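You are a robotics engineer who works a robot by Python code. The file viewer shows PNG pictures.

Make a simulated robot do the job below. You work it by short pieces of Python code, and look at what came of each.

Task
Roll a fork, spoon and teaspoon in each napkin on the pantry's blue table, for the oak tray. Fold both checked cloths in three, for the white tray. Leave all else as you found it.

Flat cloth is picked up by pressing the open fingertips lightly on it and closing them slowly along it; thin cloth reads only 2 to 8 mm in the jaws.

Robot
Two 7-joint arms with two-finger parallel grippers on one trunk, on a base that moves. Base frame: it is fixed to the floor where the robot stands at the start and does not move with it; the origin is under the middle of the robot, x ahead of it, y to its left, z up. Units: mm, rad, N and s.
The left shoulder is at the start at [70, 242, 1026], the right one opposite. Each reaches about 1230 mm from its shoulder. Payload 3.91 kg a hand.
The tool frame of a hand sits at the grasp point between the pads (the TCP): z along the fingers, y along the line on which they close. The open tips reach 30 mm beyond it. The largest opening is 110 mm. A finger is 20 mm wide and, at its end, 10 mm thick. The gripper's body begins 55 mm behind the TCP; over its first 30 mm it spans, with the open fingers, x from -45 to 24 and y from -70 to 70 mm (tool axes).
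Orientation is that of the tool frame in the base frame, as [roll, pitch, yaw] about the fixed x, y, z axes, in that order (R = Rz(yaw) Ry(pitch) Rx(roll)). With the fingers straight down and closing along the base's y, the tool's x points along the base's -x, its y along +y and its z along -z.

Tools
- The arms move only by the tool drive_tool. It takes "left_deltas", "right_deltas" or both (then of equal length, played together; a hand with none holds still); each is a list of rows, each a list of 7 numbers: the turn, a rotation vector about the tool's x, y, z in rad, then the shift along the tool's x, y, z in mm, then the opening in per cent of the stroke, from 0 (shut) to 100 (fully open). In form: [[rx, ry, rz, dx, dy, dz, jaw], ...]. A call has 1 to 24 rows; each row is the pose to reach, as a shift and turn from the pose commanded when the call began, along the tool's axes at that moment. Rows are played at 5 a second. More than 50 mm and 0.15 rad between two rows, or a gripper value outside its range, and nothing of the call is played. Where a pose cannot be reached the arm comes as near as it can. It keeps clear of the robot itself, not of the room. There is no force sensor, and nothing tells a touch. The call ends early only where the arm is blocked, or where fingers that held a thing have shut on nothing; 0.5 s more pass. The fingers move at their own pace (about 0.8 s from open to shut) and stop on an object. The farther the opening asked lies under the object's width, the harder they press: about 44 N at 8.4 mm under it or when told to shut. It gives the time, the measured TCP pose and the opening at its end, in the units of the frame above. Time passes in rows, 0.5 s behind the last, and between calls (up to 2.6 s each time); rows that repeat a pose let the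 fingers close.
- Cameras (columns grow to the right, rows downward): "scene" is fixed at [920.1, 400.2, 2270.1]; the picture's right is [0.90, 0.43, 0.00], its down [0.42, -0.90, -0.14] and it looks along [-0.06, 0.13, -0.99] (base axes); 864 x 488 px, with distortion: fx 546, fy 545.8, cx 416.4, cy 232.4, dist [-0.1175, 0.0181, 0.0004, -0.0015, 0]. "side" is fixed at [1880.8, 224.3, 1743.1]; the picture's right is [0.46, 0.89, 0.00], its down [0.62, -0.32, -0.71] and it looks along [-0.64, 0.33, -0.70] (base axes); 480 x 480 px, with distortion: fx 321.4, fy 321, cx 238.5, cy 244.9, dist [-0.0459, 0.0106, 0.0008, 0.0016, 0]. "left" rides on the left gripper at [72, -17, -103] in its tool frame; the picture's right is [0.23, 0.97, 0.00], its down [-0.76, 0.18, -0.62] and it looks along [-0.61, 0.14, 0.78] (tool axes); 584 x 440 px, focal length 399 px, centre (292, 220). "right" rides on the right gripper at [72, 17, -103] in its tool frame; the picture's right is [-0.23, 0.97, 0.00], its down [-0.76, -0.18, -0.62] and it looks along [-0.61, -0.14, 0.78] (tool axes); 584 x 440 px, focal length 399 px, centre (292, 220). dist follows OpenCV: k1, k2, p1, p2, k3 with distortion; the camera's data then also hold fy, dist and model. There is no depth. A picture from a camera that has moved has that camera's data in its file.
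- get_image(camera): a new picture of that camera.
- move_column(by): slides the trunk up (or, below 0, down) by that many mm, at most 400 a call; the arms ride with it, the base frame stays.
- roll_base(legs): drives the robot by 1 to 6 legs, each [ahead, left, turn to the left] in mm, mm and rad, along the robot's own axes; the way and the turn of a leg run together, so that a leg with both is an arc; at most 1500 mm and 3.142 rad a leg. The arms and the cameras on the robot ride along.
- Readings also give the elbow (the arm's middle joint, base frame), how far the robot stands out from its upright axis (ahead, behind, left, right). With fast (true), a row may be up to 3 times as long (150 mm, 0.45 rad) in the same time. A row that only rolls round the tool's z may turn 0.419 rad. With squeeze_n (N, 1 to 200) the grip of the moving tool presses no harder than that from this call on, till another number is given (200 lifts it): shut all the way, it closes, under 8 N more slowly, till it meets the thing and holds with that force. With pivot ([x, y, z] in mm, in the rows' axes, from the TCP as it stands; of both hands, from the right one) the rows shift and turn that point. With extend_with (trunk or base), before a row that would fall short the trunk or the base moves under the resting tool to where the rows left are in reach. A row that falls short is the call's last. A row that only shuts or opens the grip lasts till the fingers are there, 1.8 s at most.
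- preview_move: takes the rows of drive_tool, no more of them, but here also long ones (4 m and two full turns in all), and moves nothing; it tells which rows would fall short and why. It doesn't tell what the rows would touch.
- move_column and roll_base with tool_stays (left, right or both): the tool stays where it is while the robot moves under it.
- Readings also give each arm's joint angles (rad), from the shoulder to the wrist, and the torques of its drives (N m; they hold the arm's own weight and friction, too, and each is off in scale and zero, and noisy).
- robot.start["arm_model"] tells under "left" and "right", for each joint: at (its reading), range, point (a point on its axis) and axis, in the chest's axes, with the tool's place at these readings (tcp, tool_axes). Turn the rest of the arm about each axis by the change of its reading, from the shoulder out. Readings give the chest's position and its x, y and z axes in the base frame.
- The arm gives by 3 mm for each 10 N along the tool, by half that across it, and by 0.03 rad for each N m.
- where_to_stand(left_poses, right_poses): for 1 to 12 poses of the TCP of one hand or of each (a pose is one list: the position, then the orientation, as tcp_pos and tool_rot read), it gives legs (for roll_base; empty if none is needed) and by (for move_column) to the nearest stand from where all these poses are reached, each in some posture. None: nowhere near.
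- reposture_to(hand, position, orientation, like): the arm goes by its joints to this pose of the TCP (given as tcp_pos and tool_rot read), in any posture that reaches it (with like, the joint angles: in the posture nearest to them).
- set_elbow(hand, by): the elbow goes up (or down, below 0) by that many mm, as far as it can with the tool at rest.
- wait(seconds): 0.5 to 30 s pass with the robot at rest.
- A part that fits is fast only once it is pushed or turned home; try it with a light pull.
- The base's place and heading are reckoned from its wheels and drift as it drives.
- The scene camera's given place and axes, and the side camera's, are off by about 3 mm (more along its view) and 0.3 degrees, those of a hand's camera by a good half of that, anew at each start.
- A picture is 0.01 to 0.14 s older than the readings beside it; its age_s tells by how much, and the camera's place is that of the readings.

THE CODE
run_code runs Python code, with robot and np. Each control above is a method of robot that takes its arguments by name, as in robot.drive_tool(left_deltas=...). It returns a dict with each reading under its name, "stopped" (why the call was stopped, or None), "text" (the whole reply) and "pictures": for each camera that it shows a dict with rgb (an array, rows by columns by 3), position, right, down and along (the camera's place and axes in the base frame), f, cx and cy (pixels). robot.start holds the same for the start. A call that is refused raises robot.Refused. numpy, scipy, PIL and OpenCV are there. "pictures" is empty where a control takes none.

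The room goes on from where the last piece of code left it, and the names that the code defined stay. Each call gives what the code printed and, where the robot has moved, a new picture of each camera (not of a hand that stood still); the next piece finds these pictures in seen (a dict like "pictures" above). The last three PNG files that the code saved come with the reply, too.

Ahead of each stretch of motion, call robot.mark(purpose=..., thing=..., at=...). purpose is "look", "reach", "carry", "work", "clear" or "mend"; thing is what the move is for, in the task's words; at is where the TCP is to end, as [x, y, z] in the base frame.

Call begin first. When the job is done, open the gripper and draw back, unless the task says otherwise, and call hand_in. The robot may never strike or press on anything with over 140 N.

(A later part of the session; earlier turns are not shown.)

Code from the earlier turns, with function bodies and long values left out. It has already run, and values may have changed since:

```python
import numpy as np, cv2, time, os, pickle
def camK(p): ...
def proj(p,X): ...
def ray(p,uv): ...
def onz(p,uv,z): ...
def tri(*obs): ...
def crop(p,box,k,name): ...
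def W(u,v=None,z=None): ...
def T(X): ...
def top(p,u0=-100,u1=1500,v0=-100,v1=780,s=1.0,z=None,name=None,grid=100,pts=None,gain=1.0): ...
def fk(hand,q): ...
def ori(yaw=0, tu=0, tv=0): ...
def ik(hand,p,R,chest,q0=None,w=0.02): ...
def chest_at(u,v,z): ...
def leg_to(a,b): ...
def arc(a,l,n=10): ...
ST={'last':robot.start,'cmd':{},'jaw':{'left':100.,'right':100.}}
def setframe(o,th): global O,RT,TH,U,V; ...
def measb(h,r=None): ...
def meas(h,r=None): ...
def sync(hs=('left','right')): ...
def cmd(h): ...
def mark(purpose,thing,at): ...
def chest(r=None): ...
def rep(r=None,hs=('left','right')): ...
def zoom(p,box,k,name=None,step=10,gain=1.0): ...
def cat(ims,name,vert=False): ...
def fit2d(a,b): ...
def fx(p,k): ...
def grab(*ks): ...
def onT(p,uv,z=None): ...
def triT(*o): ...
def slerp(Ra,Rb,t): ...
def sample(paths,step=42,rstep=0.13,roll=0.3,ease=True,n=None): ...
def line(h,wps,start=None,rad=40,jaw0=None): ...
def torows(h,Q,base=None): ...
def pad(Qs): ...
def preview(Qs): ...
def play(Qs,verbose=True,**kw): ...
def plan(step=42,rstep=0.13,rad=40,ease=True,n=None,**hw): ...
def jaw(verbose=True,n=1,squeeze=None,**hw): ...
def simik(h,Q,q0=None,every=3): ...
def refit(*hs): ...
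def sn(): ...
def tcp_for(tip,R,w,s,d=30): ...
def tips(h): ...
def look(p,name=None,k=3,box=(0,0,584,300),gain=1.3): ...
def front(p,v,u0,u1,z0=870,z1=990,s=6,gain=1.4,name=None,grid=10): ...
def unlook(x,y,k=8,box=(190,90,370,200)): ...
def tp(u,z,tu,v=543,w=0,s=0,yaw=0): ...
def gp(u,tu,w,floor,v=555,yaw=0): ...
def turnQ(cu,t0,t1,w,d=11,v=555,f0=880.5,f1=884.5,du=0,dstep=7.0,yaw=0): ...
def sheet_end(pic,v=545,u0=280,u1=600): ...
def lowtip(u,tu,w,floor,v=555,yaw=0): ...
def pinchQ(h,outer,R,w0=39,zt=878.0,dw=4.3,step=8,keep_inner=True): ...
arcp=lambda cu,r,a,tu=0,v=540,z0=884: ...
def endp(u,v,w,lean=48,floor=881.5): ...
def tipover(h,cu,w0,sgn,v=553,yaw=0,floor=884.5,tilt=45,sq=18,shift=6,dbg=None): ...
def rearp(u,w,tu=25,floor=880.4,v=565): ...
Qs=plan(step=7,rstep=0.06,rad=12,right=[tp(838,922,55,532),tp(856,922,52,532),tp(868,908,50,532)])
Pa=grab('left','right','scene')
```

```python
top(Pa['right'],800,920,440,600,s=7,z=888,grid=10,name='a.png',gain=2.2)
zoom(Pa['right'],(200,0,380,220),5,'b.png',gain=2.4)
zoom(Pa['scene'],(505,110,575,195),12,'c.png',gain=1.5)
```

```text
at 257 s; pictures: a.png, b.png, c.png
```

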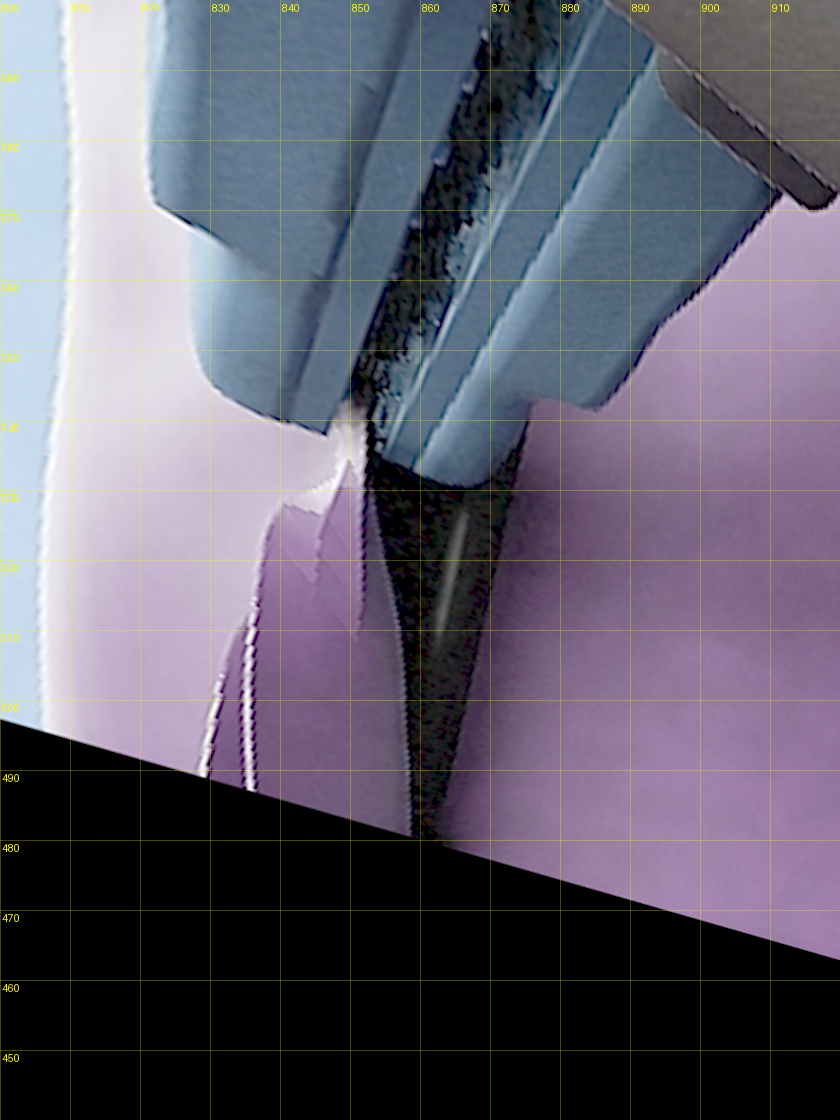

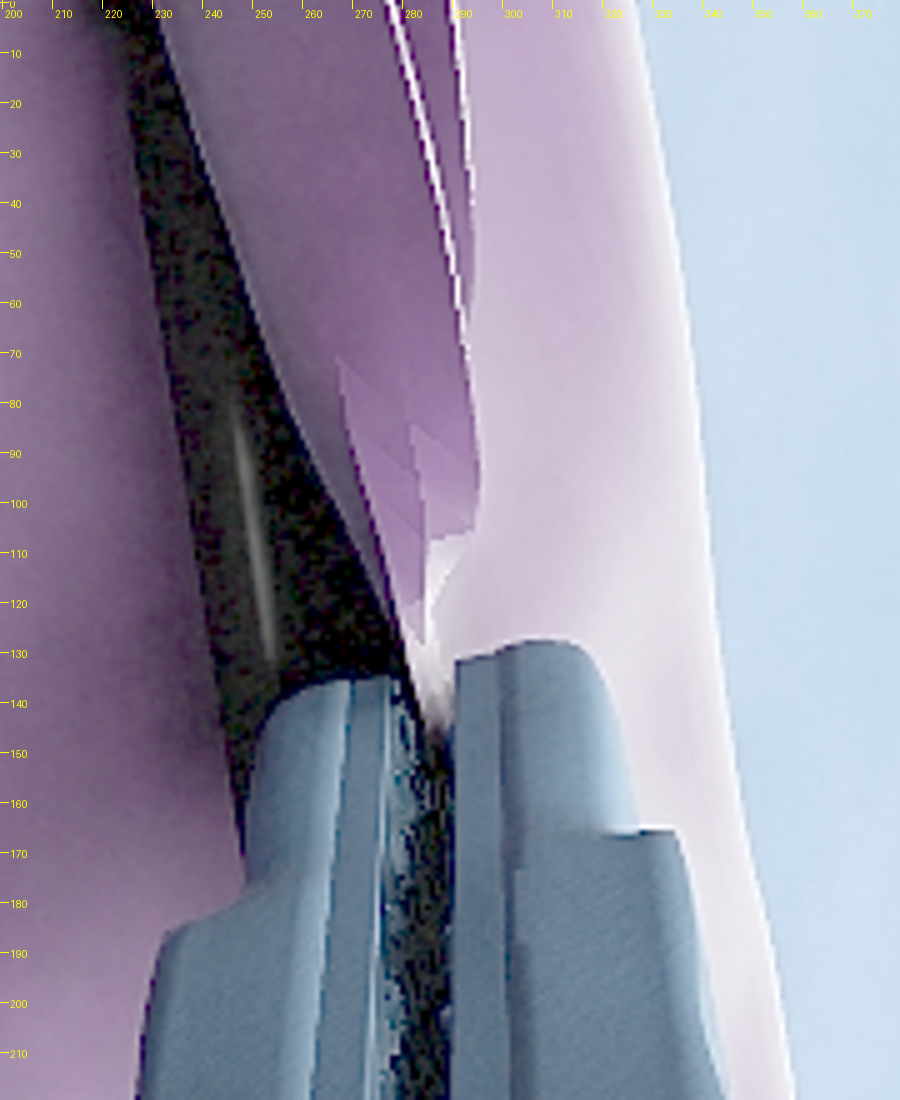

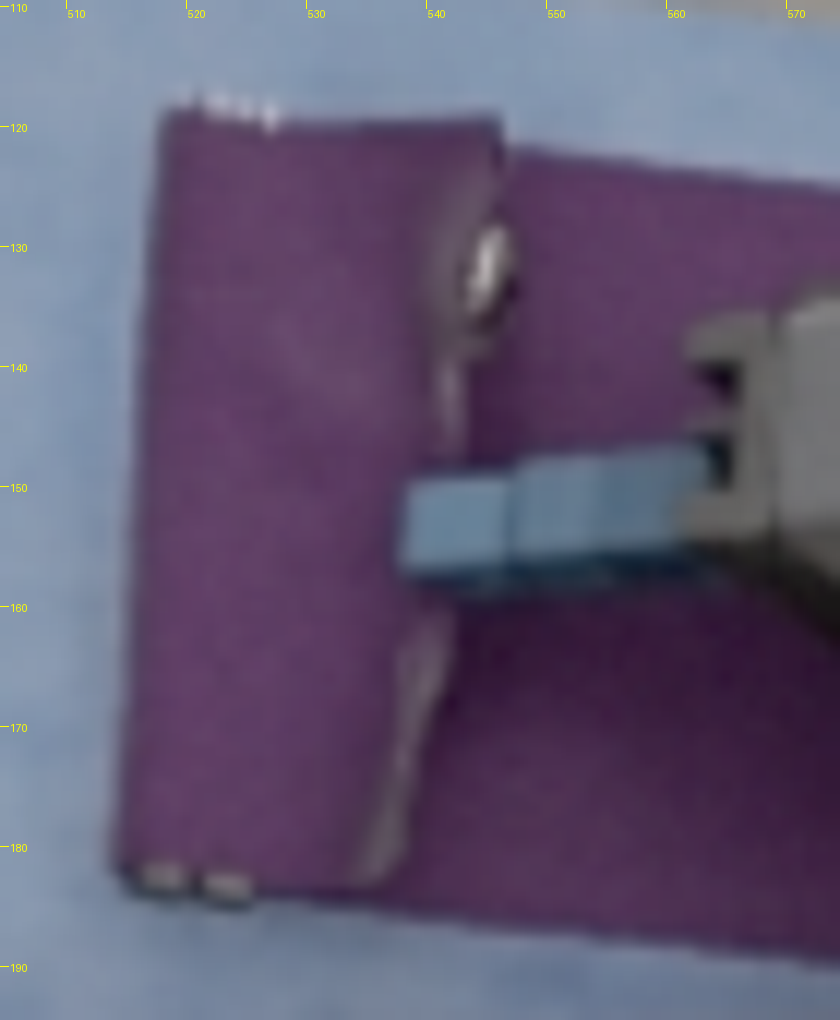

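```python
mark('mend','napkin 2: flap back, to restack the teaspoon',arcp(812,64,28,-28,532)[0])
wps=[arcp(812,62,a,tu,532) for a,tu in ((130,35),(105,15),(80,-3),(55,-18),(28,-28))]
Qs=plan(step=16,rstep=0.12,rad=15,right=wps)
p,R,j=Qs['right'][-1]
Qs['right']+=[(p,R,22)]*2
play(Qs)
mark('reach','teaspoon',tp(868,935,0,540)[0])
Qs=plan(step=30,rstep=0.13,rad=25,right=[(*tp(768,950,-22,532),24),(*tp(866,950,0,540),24),(*tp(868,935,0,540),24)])
play(Qs); refit('right')
Pa=grab('left','right','scene')
top(Pa['right'],720,920,440,660,s=5,z=886,grid=20,name='a.png',gain=1.6)
top(Pa['scene'],700,1120,420,680,s=2.5,name='c.png',gain=1.4)
```

```text
t 261.0 stopped None chest [ 658.31 -311.07 1297.7 ]
  right [743.   532.03 939.  ] grip 21.8 off [-0.18  0.03 -0.6 ] 0.004 q [ 1.53  0.33 -1.87  1.42  1.35 -1.69  1.09] elb [1052.  259. 1269.]
t 262.9 stopped None chest [ 659.76 -311.19 1293.1 ]
  right [867.79 539.73 964.3 ] grip 24.7 off [-0.21 -0.27 -0.7 ] 0.003 q [ 1.48  0.67 -1.68  1.54  1.5  -1.4   0.87] elb [1216.  179. 1251.]
at 263 s; pictures: scene, right, side, a.png, c.png
```

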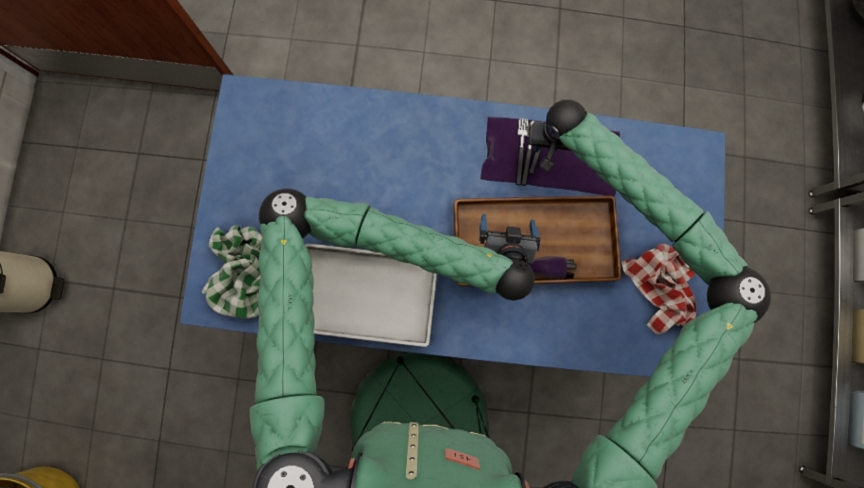

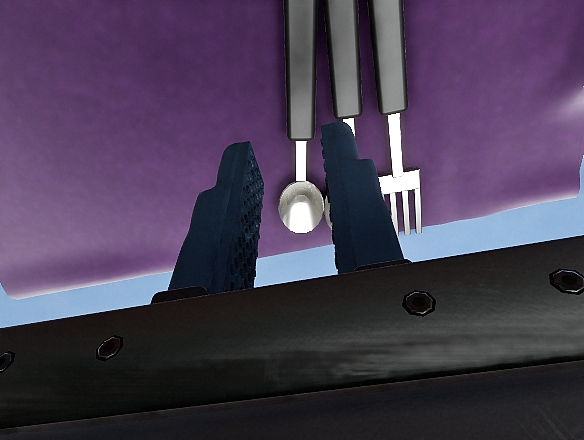

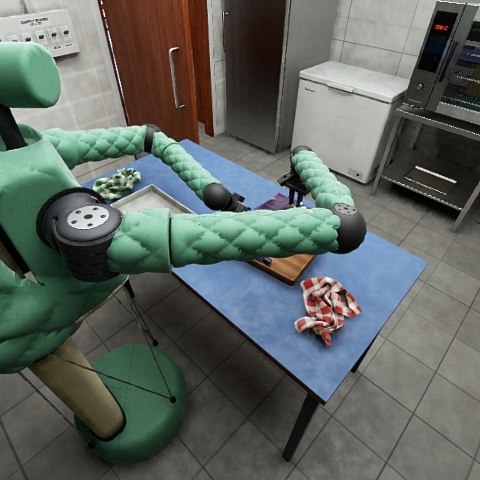

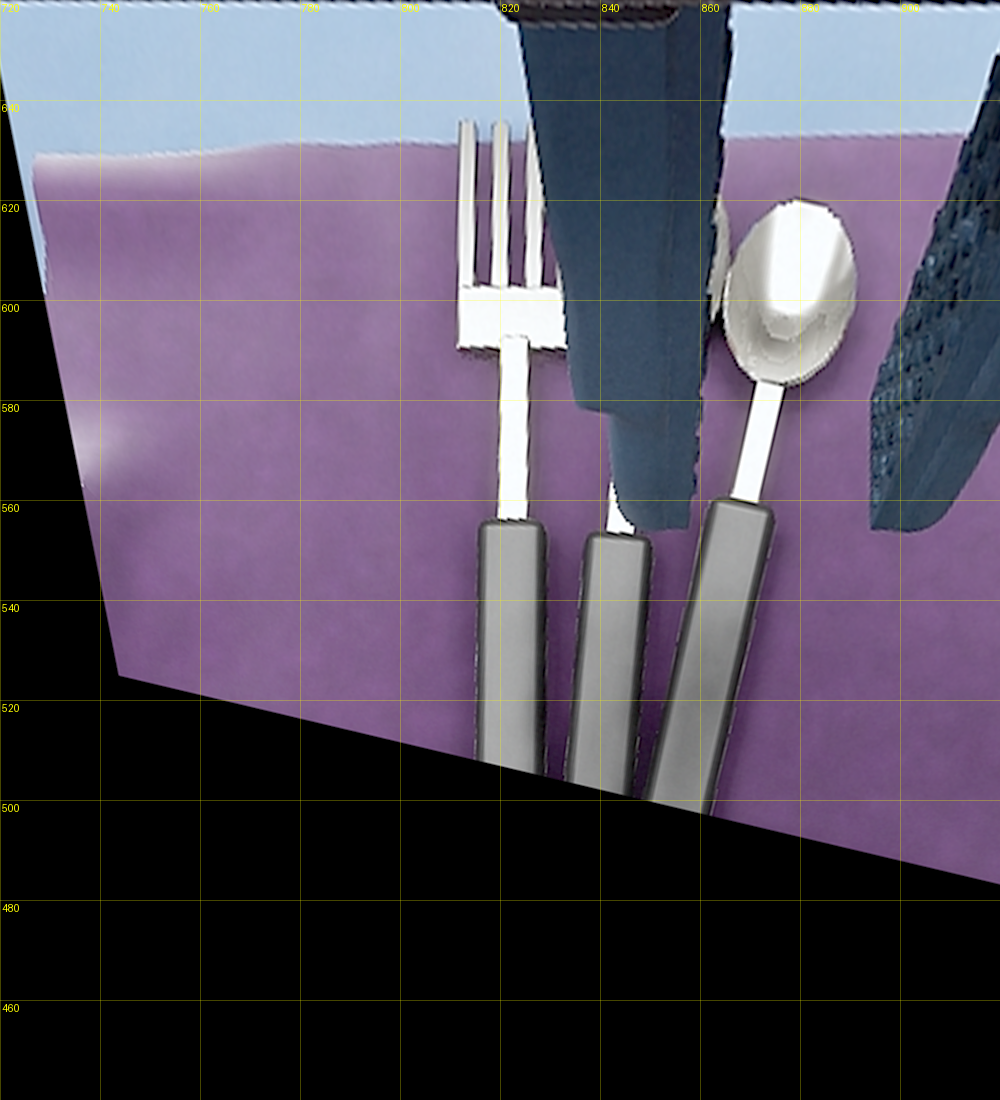

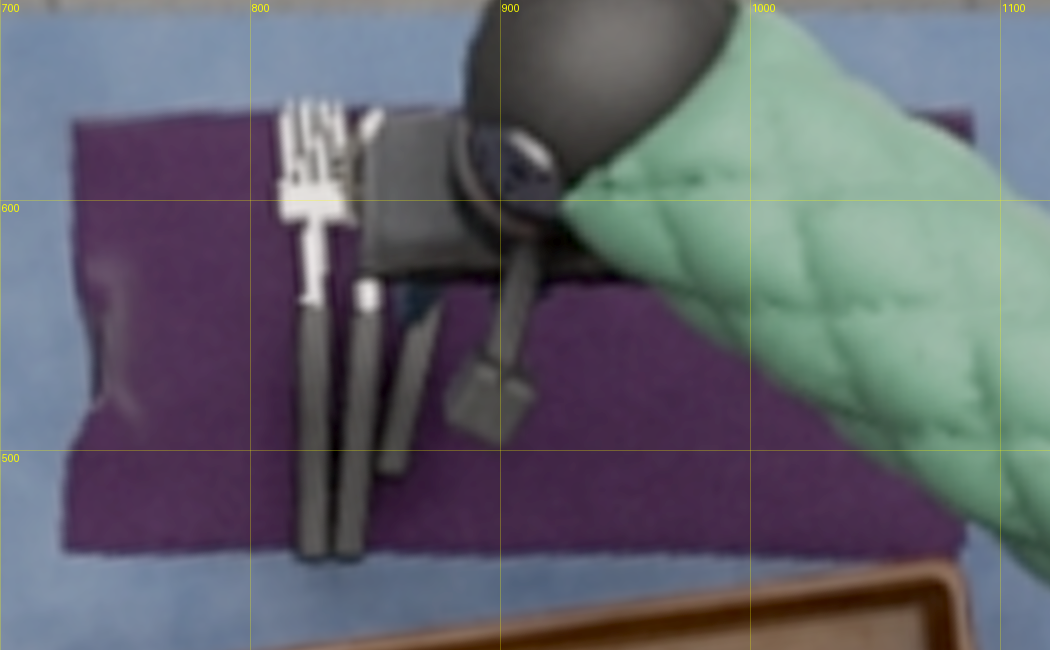

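```python
print(onT(Pa['right'],(301,138),891),onT(Pa['right'],(300,3),891),onT(Pa['right'],(346,116),891),onT(Pa['right'],(394,111),891),onT(Pa['right'],(341,3),891),onT(Pa['right'],(387,3),891))
a=onT(Pa['right'],(301,138),891); b=onT(Pa['right'],(300,3),891); d=(a-b)/np.linalg.norm(a-b); yw=-np.degrees(np.arctan2(d[0],d[1])); print(yw)
nrm=np.array([d[1],-d[0],0]); g=a-3*d+2.2*nrm
R=ori(yw,0); mark('mend','teaspoon',(g[0],g[1],913.6))
Qs=plan(step=16,rstep=0.1,rad=10,right=[((g[0],g[1],936),R,20),((g[0],g[1],913.6),R,20)])
Qs['right']+=[Qs['right'][-1]]
play(Qs)
jaw(right=0,squeeze=15)
Pa=grab('right'); look(Pa['right'],'a.png',k=2,box=(100,0,484,300))
```

```text
[867.86 556.28 891.  ] [855.52 498.91 891.  ] [844.84 550.07 891.  ] [822.72 552.78 891.  ] [839.73 502.65 891.  ] [822.02 506.84 891.  ]
-12.139013539357311
t 264.7 stopped None chest [ 660.12 -311.64 1295.4 ]
  right [869.99 552.47 913.8 ] grip 18.7 off [ 0.61 -0.42  0.2 ] 0.002 q [ 1.43  0.64 -1.7   1.47  1.47 -1.35  1.04] elb [1202.  185. 1226.]
t 266.3 stopped None chest [ 660.09 -311.74 1295.4 ]
  right [870.15 552.62 913.7 ] grip 13.3 off [ 0.77 -0.26  0.1 ] 0.002 q [ 1.43  0.64 -1.7   1.47  1.46 -1.35  1.04] elb [1202.  185. 1226.]
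at 266 s; pictures: scene, right, side, a.png
```

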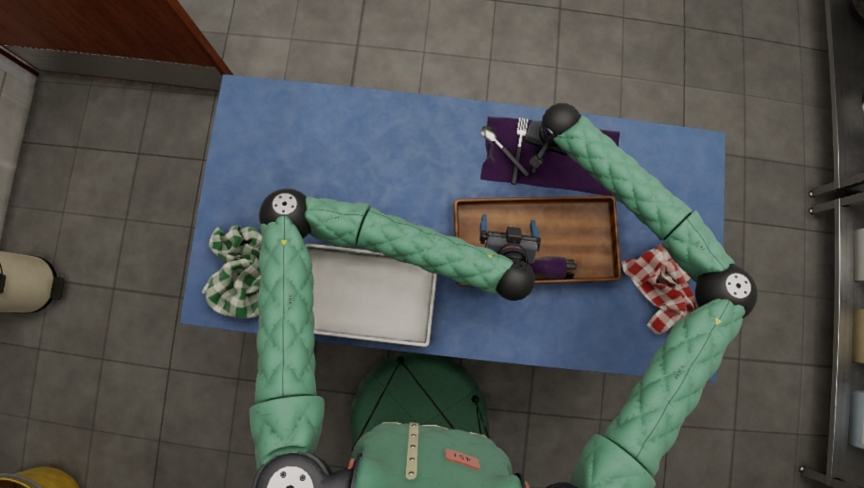

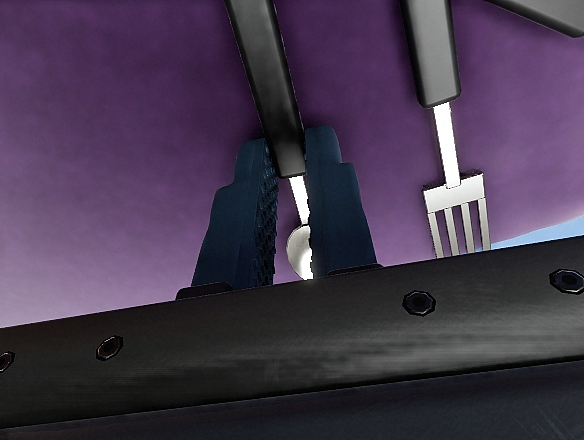

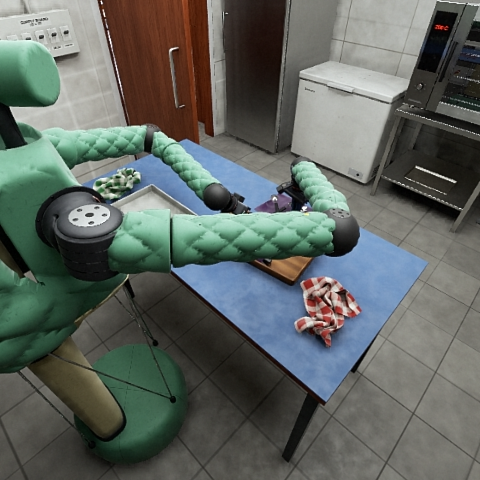

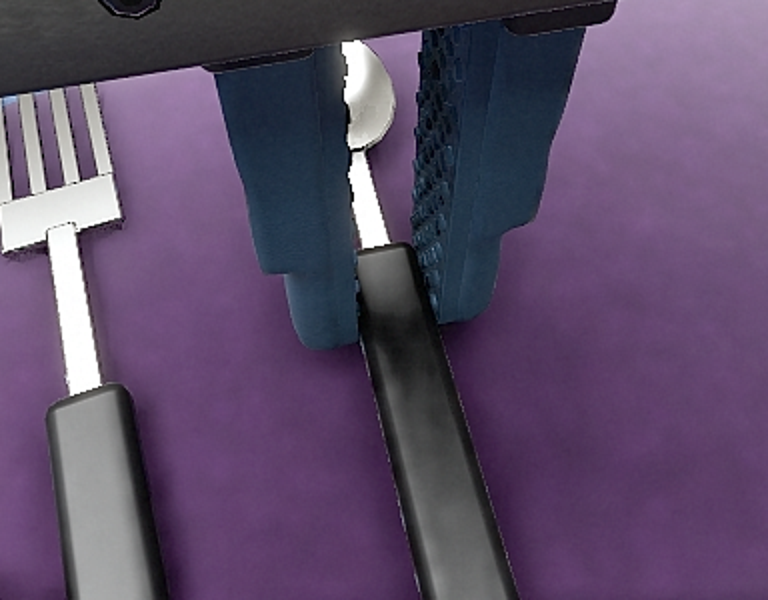

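```python
Pa=grab('left','right','scene')
cat([top(Pa['scene'],700,920,430,660,s=4,z=890,grid=20,gain=1.4),top(Pa['right'],700,920,430,660,s=4,z=890,grid=20,gain=1.4)],'a.png')
look(Pa['left'],'b.png',k=3,box=(60,40,400,220))
```

```text
at 266 s; pictures: a.png, b.png
```

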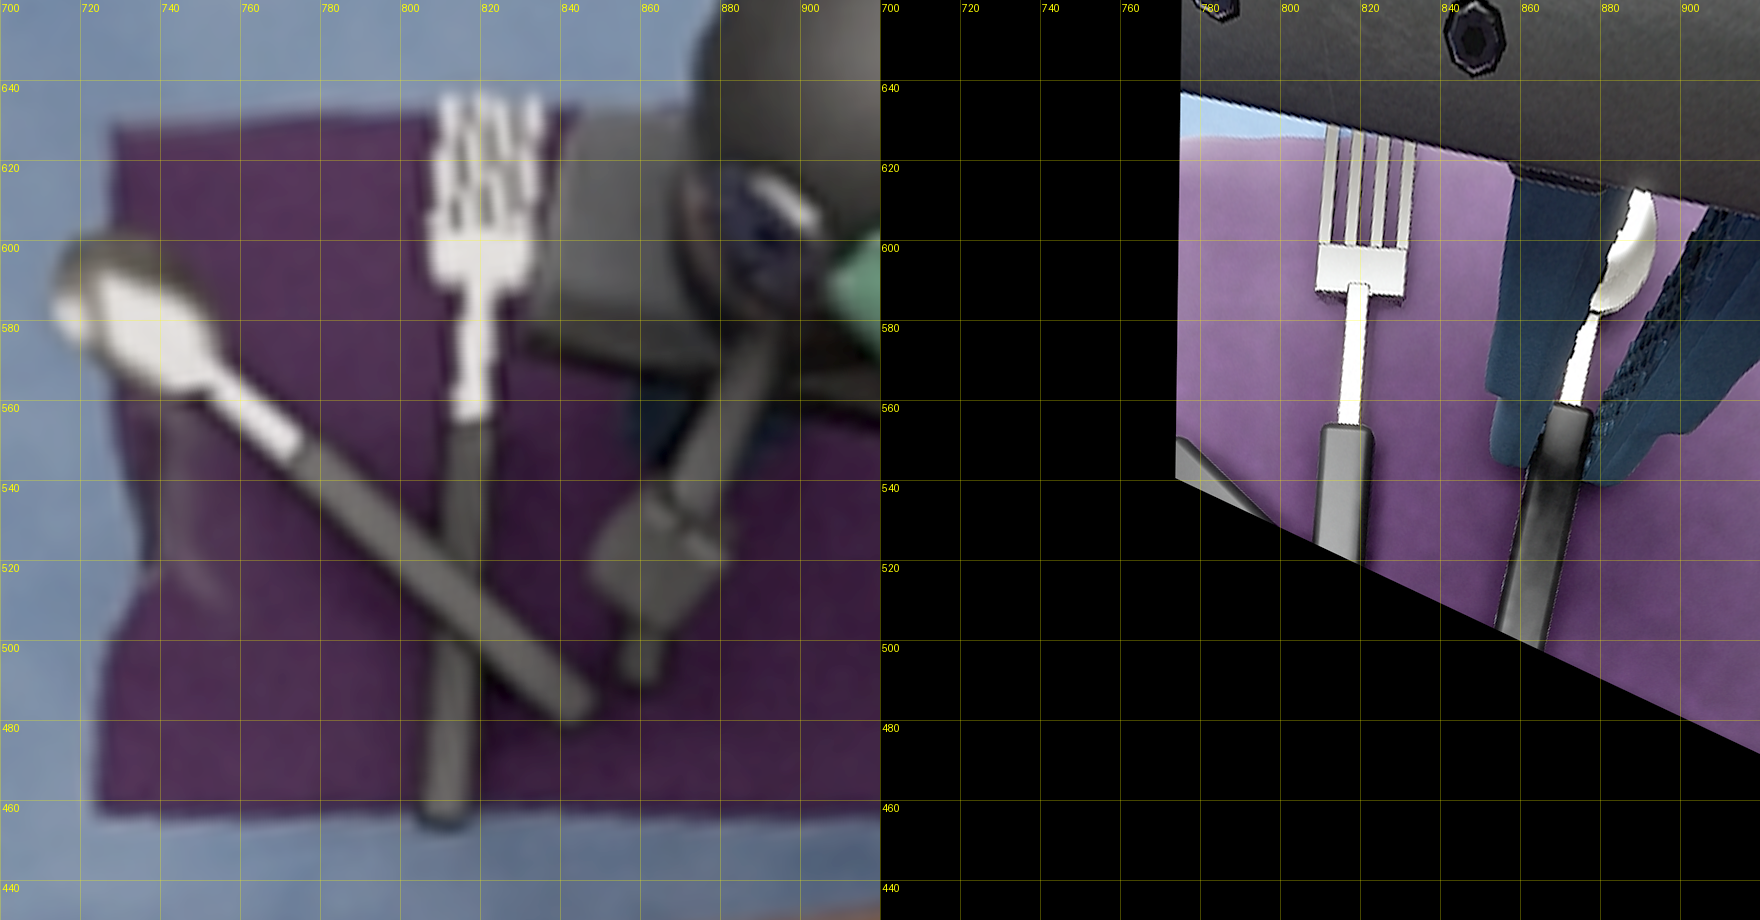

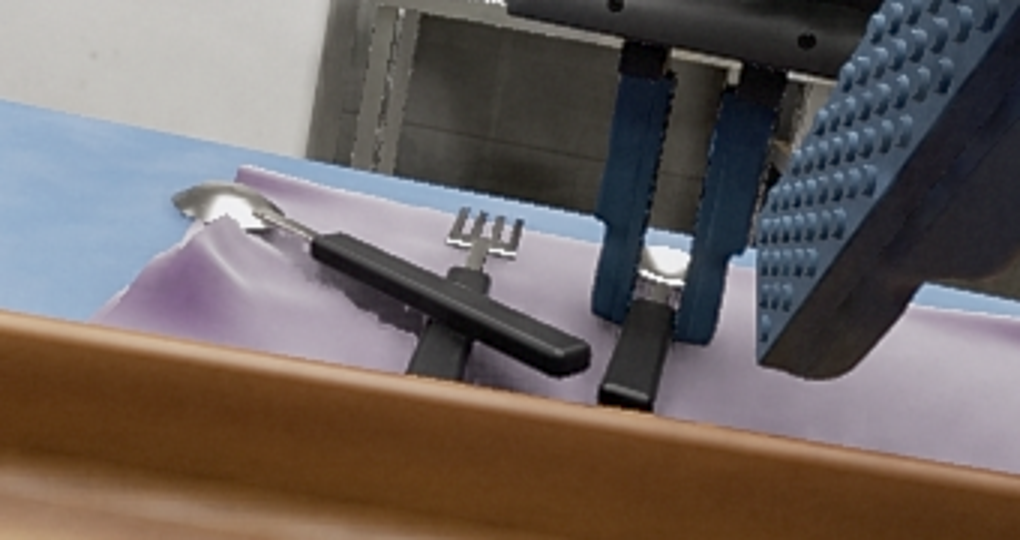

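```python
mark('mend','teaspoon beside the fork',(842.8,528,913.6))
R0=ori(0,0)
Qs=plan(step=9,rstep=0.06,rad=10,right=[((866,540,914.8),ori(-7),0),((846,528.5,914.8),R0,0),((842.6,528,913.8),R0,0)])
p,R,j=Qs['right'][-1]
Qs['right']+=[(p,R,0),(p,R,17.5)]
play(Qs)
mark('mend','spoon',(783,540,955))
Qs=plan(step=24,rstep=0.16,rad=18,right=[((842.6,528,945),R0,17.5),((800,537,965),ori(35),24),((783,540,955),ori(47.5),24)])
play(Qs); refit('right')
Pa=grab('left','right','scene')
cat([top(Pa['scene'],700,920,430,660,s=4,z=890,grid=20,gain=1.4),top(Pa['right'],700,920,430,660,s=4,z=897,grid=20,gain=1.4)],'a.png')
look(Pa['left'],'b.png',k=3,box=(60,40,400,220))
```

```text
t 268.8 stopped None chest [ 660.03 -311.61 1294.7 ]
  right [842.75 528.16 914.1 ] grip 17.2 off [0.15 0.16 0.3 ] 0.003 q [ 1.44  0.63 -1.71  1.54  1.46 -1.34  0.91] elb [1200.  187. 1228.]
t 270.9 stopped None chest [ 659.44 -311.18 1295.1 ]
  right [783.24 539.73 955.3 ] grip 24.2 off [ 0.24 -0.27  0.3 ] 0.005 q [ 1.48  0.55 -1.71  1.51  1.49 -1.38  0.13] elb [1160.  213. 1249.]
at 271 s; pictures: scene, right, side, a.png, b.png
```

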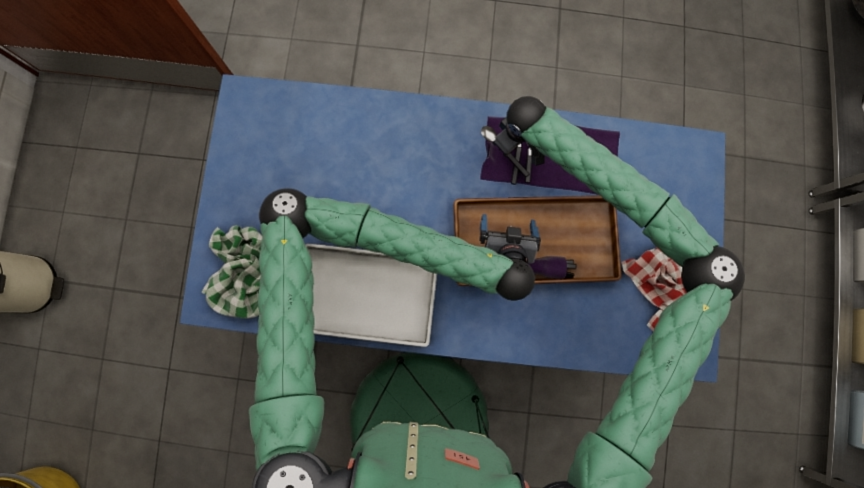

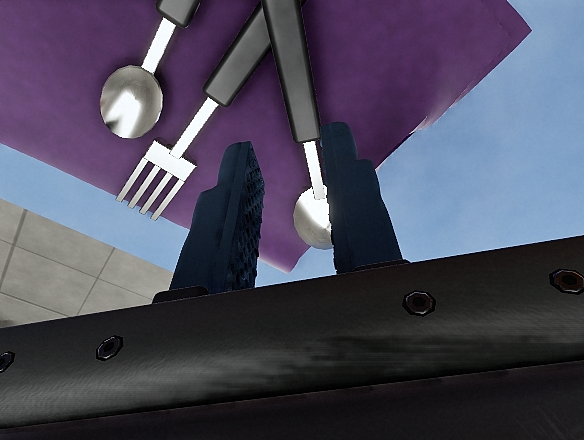

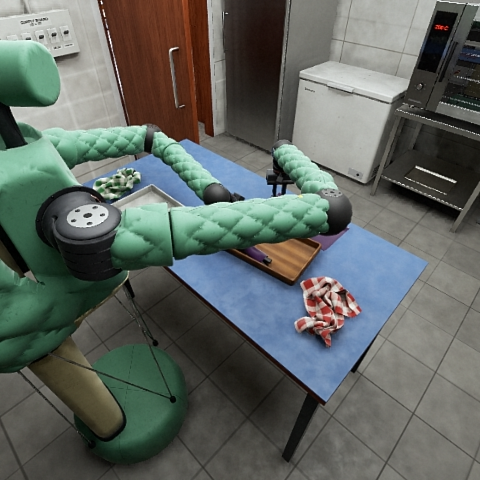

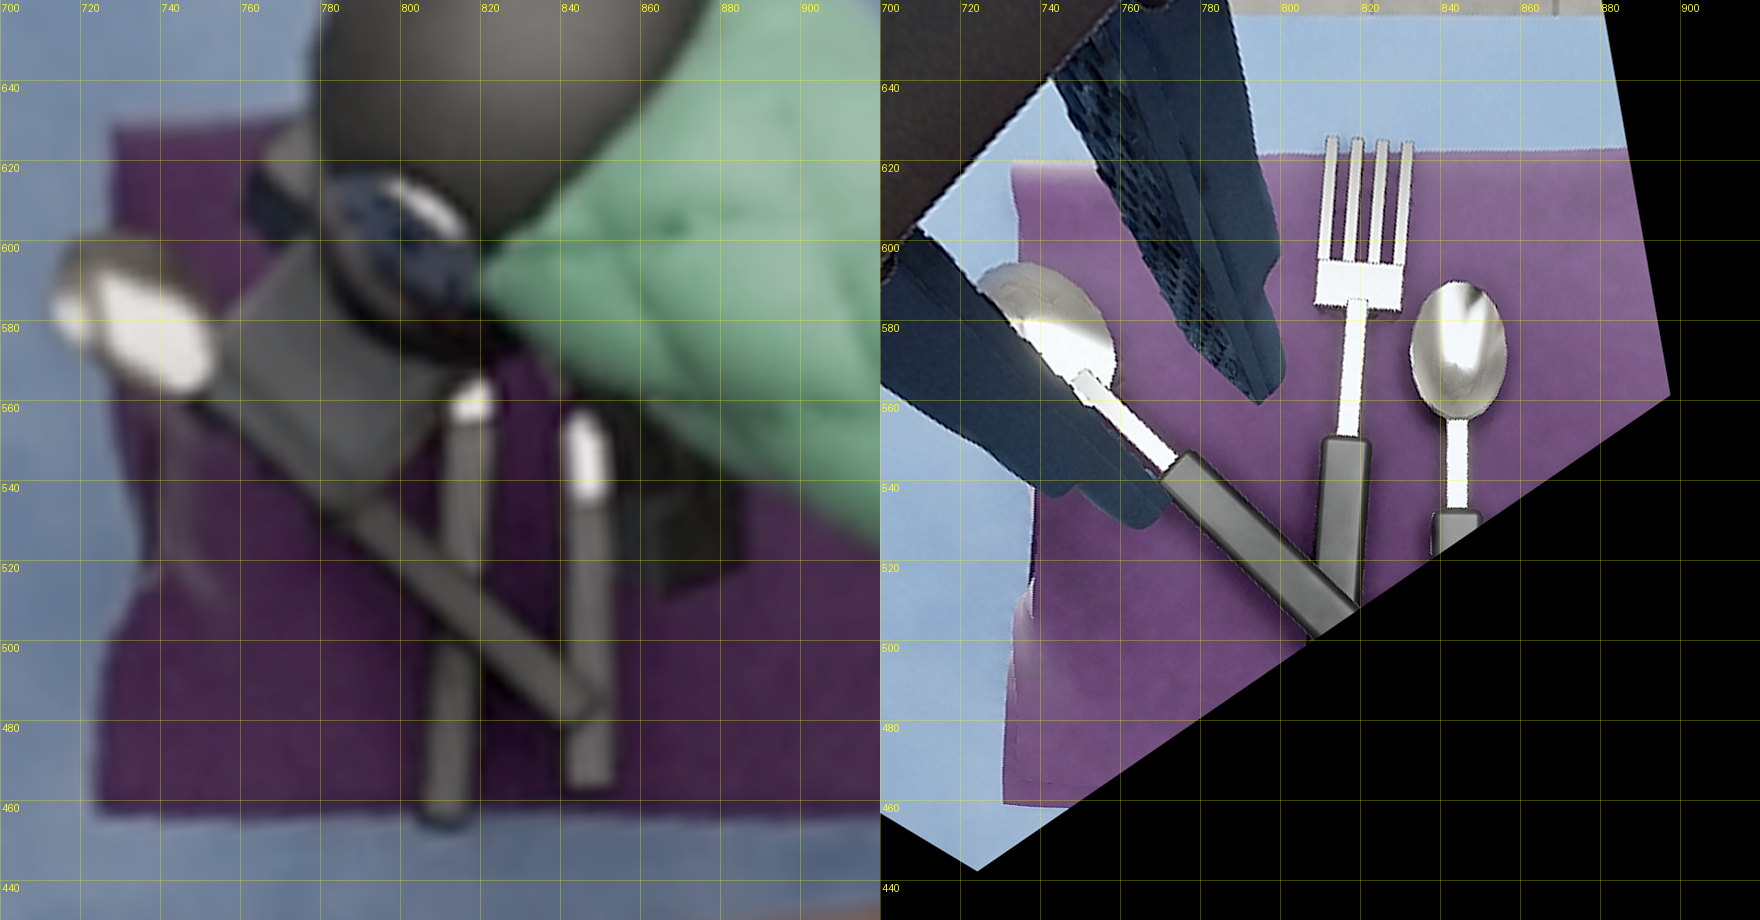

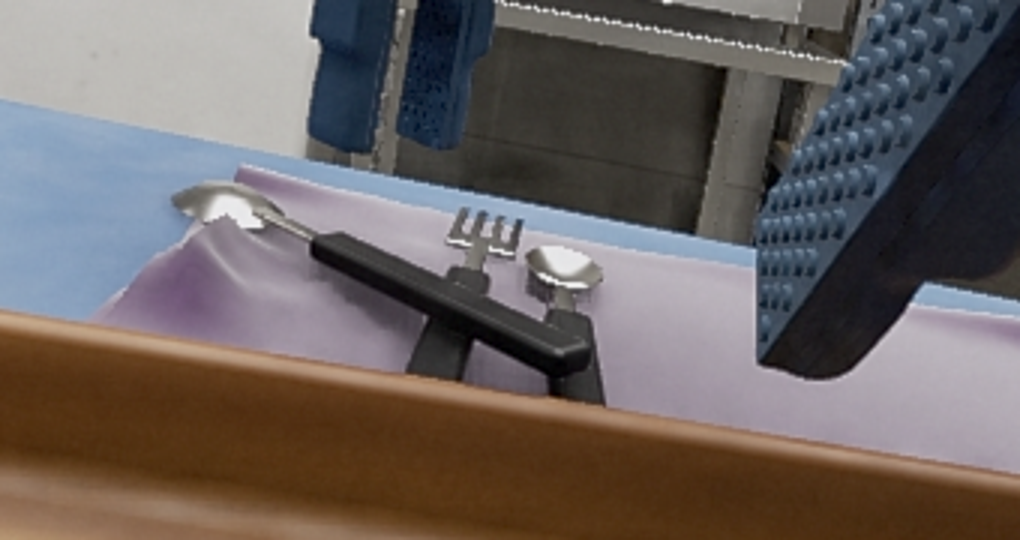

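```python
cat([zoom(Pa['left'],(200,100,320,170),8,gain=1.8),zoom(Pa['right'],(260,80,380,160),8,gain=1.5)],'a.png',vert=True)
```

```text
at 271 s; pictures: a.png
```

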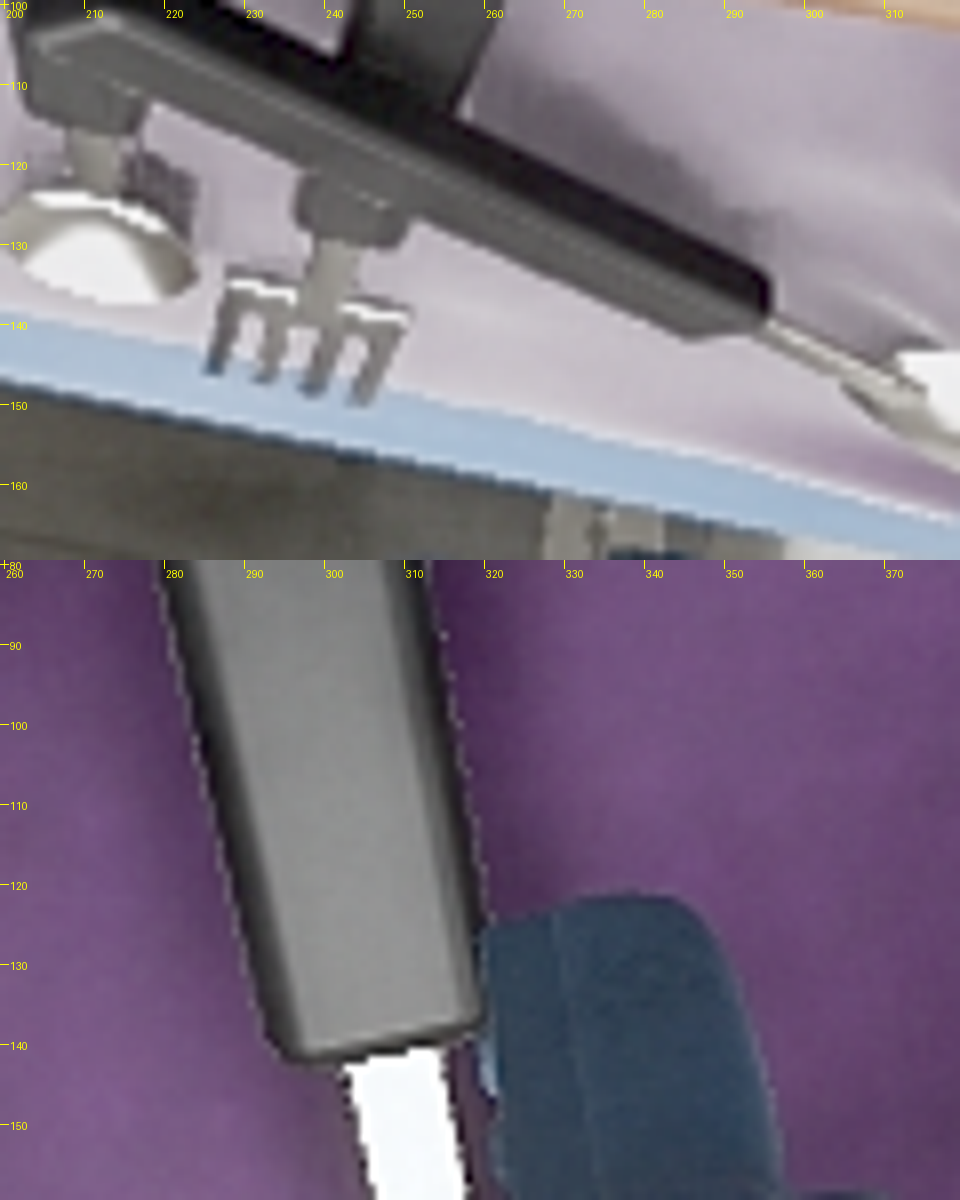

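```python
print(triT((Pa['left'],(290,140.6)),(Pa['right'],(307,140))))
print(triT((Pa['left'],(243.5,129.3)),(Pa['right'],(214,98))))
print(triT((Pa['left'],(209.5,115.3)),(Pa['right'],(172,19))))
print(onT(Pa['right'],(307,140),897),onT(Pa['right'],(282,20),899.5))
```

```text
(array([771.25, 546.44, 890.66]), [0.2, 0.2])
(array([815.21, 554.98, 886.29]), [1.0, 1.0])
(array([844.55, 535.43, 886.91]), [0.1, 0.1])
[773.5  543.86 897.  ] [810.12 508.84 899.5 ]
at 271 s; pictures: none, as the robot has not moved
```

```python
R=ori(46); g=np.array([780.1,537.8,918.3])
mark('mend','spoon',g)
Qs=plan(step=14,rstep=0.1,rad=10,right=[(g+[0,0,18],R,24),(g,R,24)])
Qs['right']+=[Qs['right'][-1]]
play(Qs,False)
jaw(right=0,squeeze=15)
assert 10<ST['last']['right_grip_width']<16
R1=ori(-2,0,-3.5); p1=tcp_for((830.3,540,903),R1,0,0)
mark('mend','spoon between fork and teaspoon',p1-[0,0,12])
Qs=plan(step=16,rstep=0.14,rad=12,right=[(g+[0,0,22],R,0),(p1+[0,0,8],R1,0),(p1,R1,0)])
play(Qs); refit('right')
Pa=grab('left','right','scene')
cat([top(Pa['scene'],760,900,430,660,s=4,z=895,grid=20,gain=1.4),top(Pa['right'],760,900,430,660,s=4,z=889,grid=20,gain=1.4),top(Pa['right'],760,900,430,660,s=4,z=907,grid=20,gain=1.4)],'a.png')
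look(Pa['left'],'b.png',k=4,box=(120,40,340,200))
```

```text
t 273.7 stopped None chest [ 659.41 -311.27 1292.8 ]
  right [780.75 538.2  918.6 ] grip 13.3 off [0.65 0.4  0.3 ] 0.003 q [ 1.46  0.53 -1.73  1.49  1.48 -1.34  0.15] elb [1155.  214. 1233.]
t 276.1 stopped None chest [ 660.04 -311.29 1295.1 ]
  right [830.59 538.47 932.7 ] grip 13.3 off [ 0.29  0.3  -0.24] 0.003 q [ 1.45  0.62 -1.7   1.55  1.42 -1.33  0.97] elb [1195.  191. 1236.]
at 276 s; pictures: scene, right, side, a.png, b.png
```

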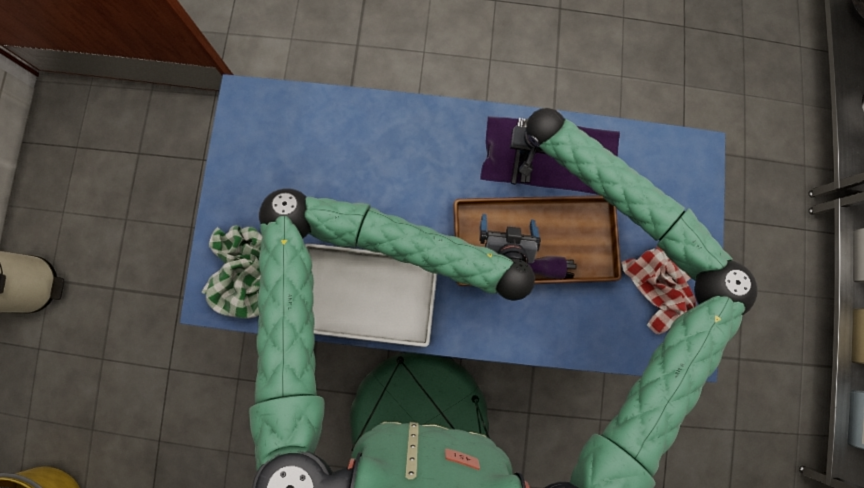

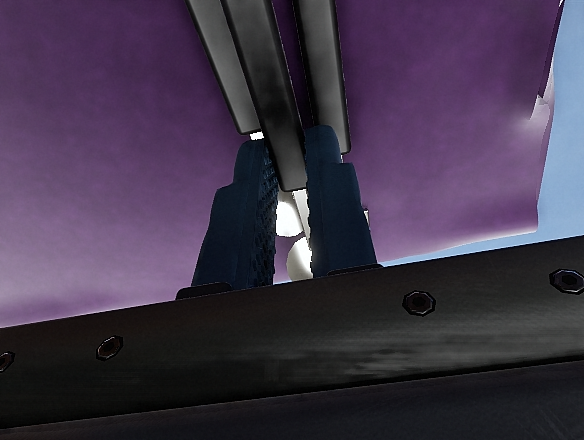

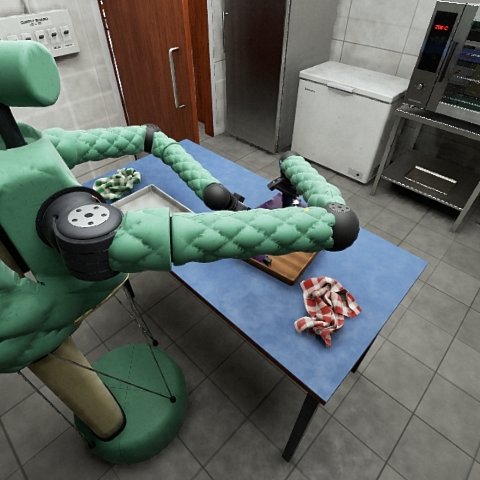

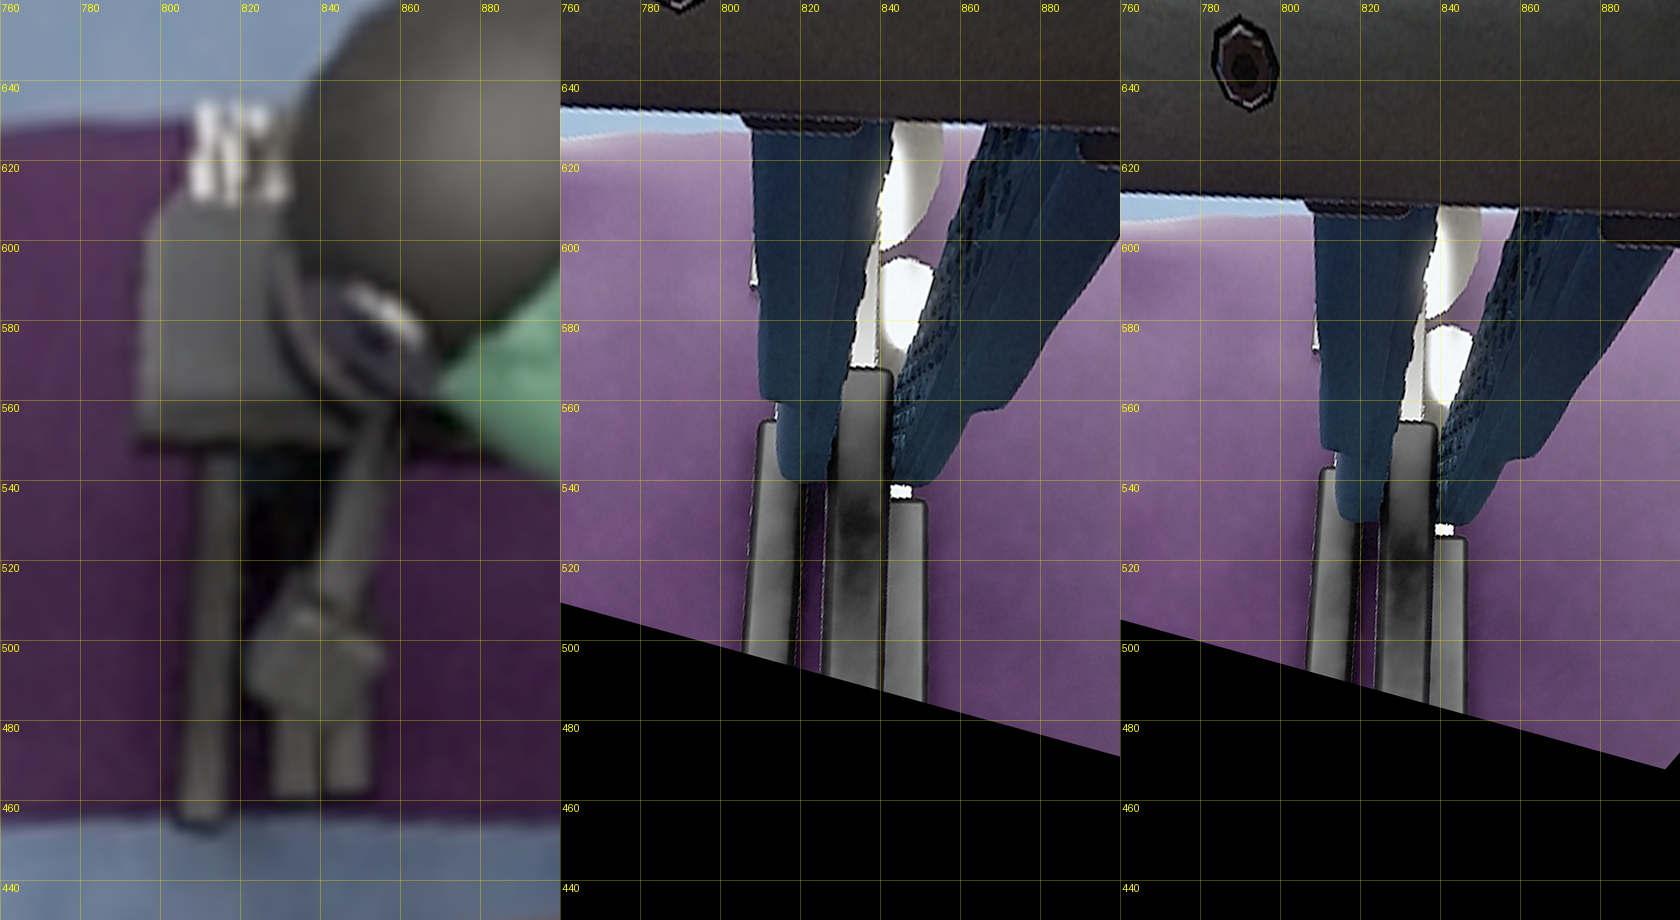

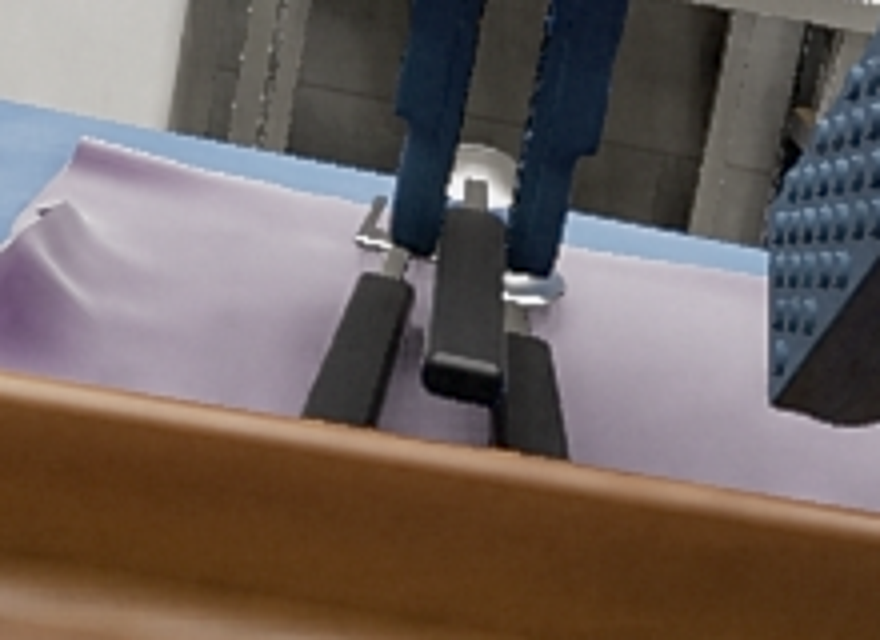

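```python
R1=ori(-2,0,-2.5); p1=tcp_for((828.8,540,891.7),R1,0,0)
Qs=plan(step=5,rstep=0.1,rad=5,right=[(p1,R1,0)])
Qs['right']+=[(p1,R1,0),(p1,R1,18)]
play(Qs)
Rp=ori(0,-4); pp=tcp_for((723,540,915),Rp,38,1 if Rp[2,1]<0 else -1)
mark('reach','napkin 2: edge of the flap',pp-[0,0,37])
Qs=plan(step=26,rstep=0.1,rad=18,right=[(p1+[0,0,32],R1,18),(pp+[25,0,14],Rp,38),(pp,Rp,38)])
play(Qs); refit('right')
Pa=grab('left','right','scene')
cat([top(Pa['scene'],700,900,430,660,s=4,z=886,grid=20,gain=1.4),top(Pa['right'],700,900,430,660,s=4,z=884,grid=20,gain=1.4)],'a.png')
look(Pa['left'],'b.png',k=4,box=(150,40,400,200))
```

```text
t 277.5 stopped None chest [ 660.03 -311.61 1295.1 ]
  right [829.   538.21 921.3 ] grip 18.2 off [ 0.2  -0.48 -0.37] 0.003 q [ 1.44  0.61 -1.7   1.53  1.42 -1.33  0.96] elb [1192.  192. 1229.]
t 279.6 stopped None chest [ 659.   -311.22 1296.4 ]
  right [739.59 539.49 946.5 ] grip 38.2 off [-0.27 -0.51  0.25] 0.003 q [ 1.47  0.46 -1.71  1.47  1.45 -1.44  1.02] elb [1118.  233. 1242.]
at 280 s; pictures: scene, right, side, a.png, b.png
```

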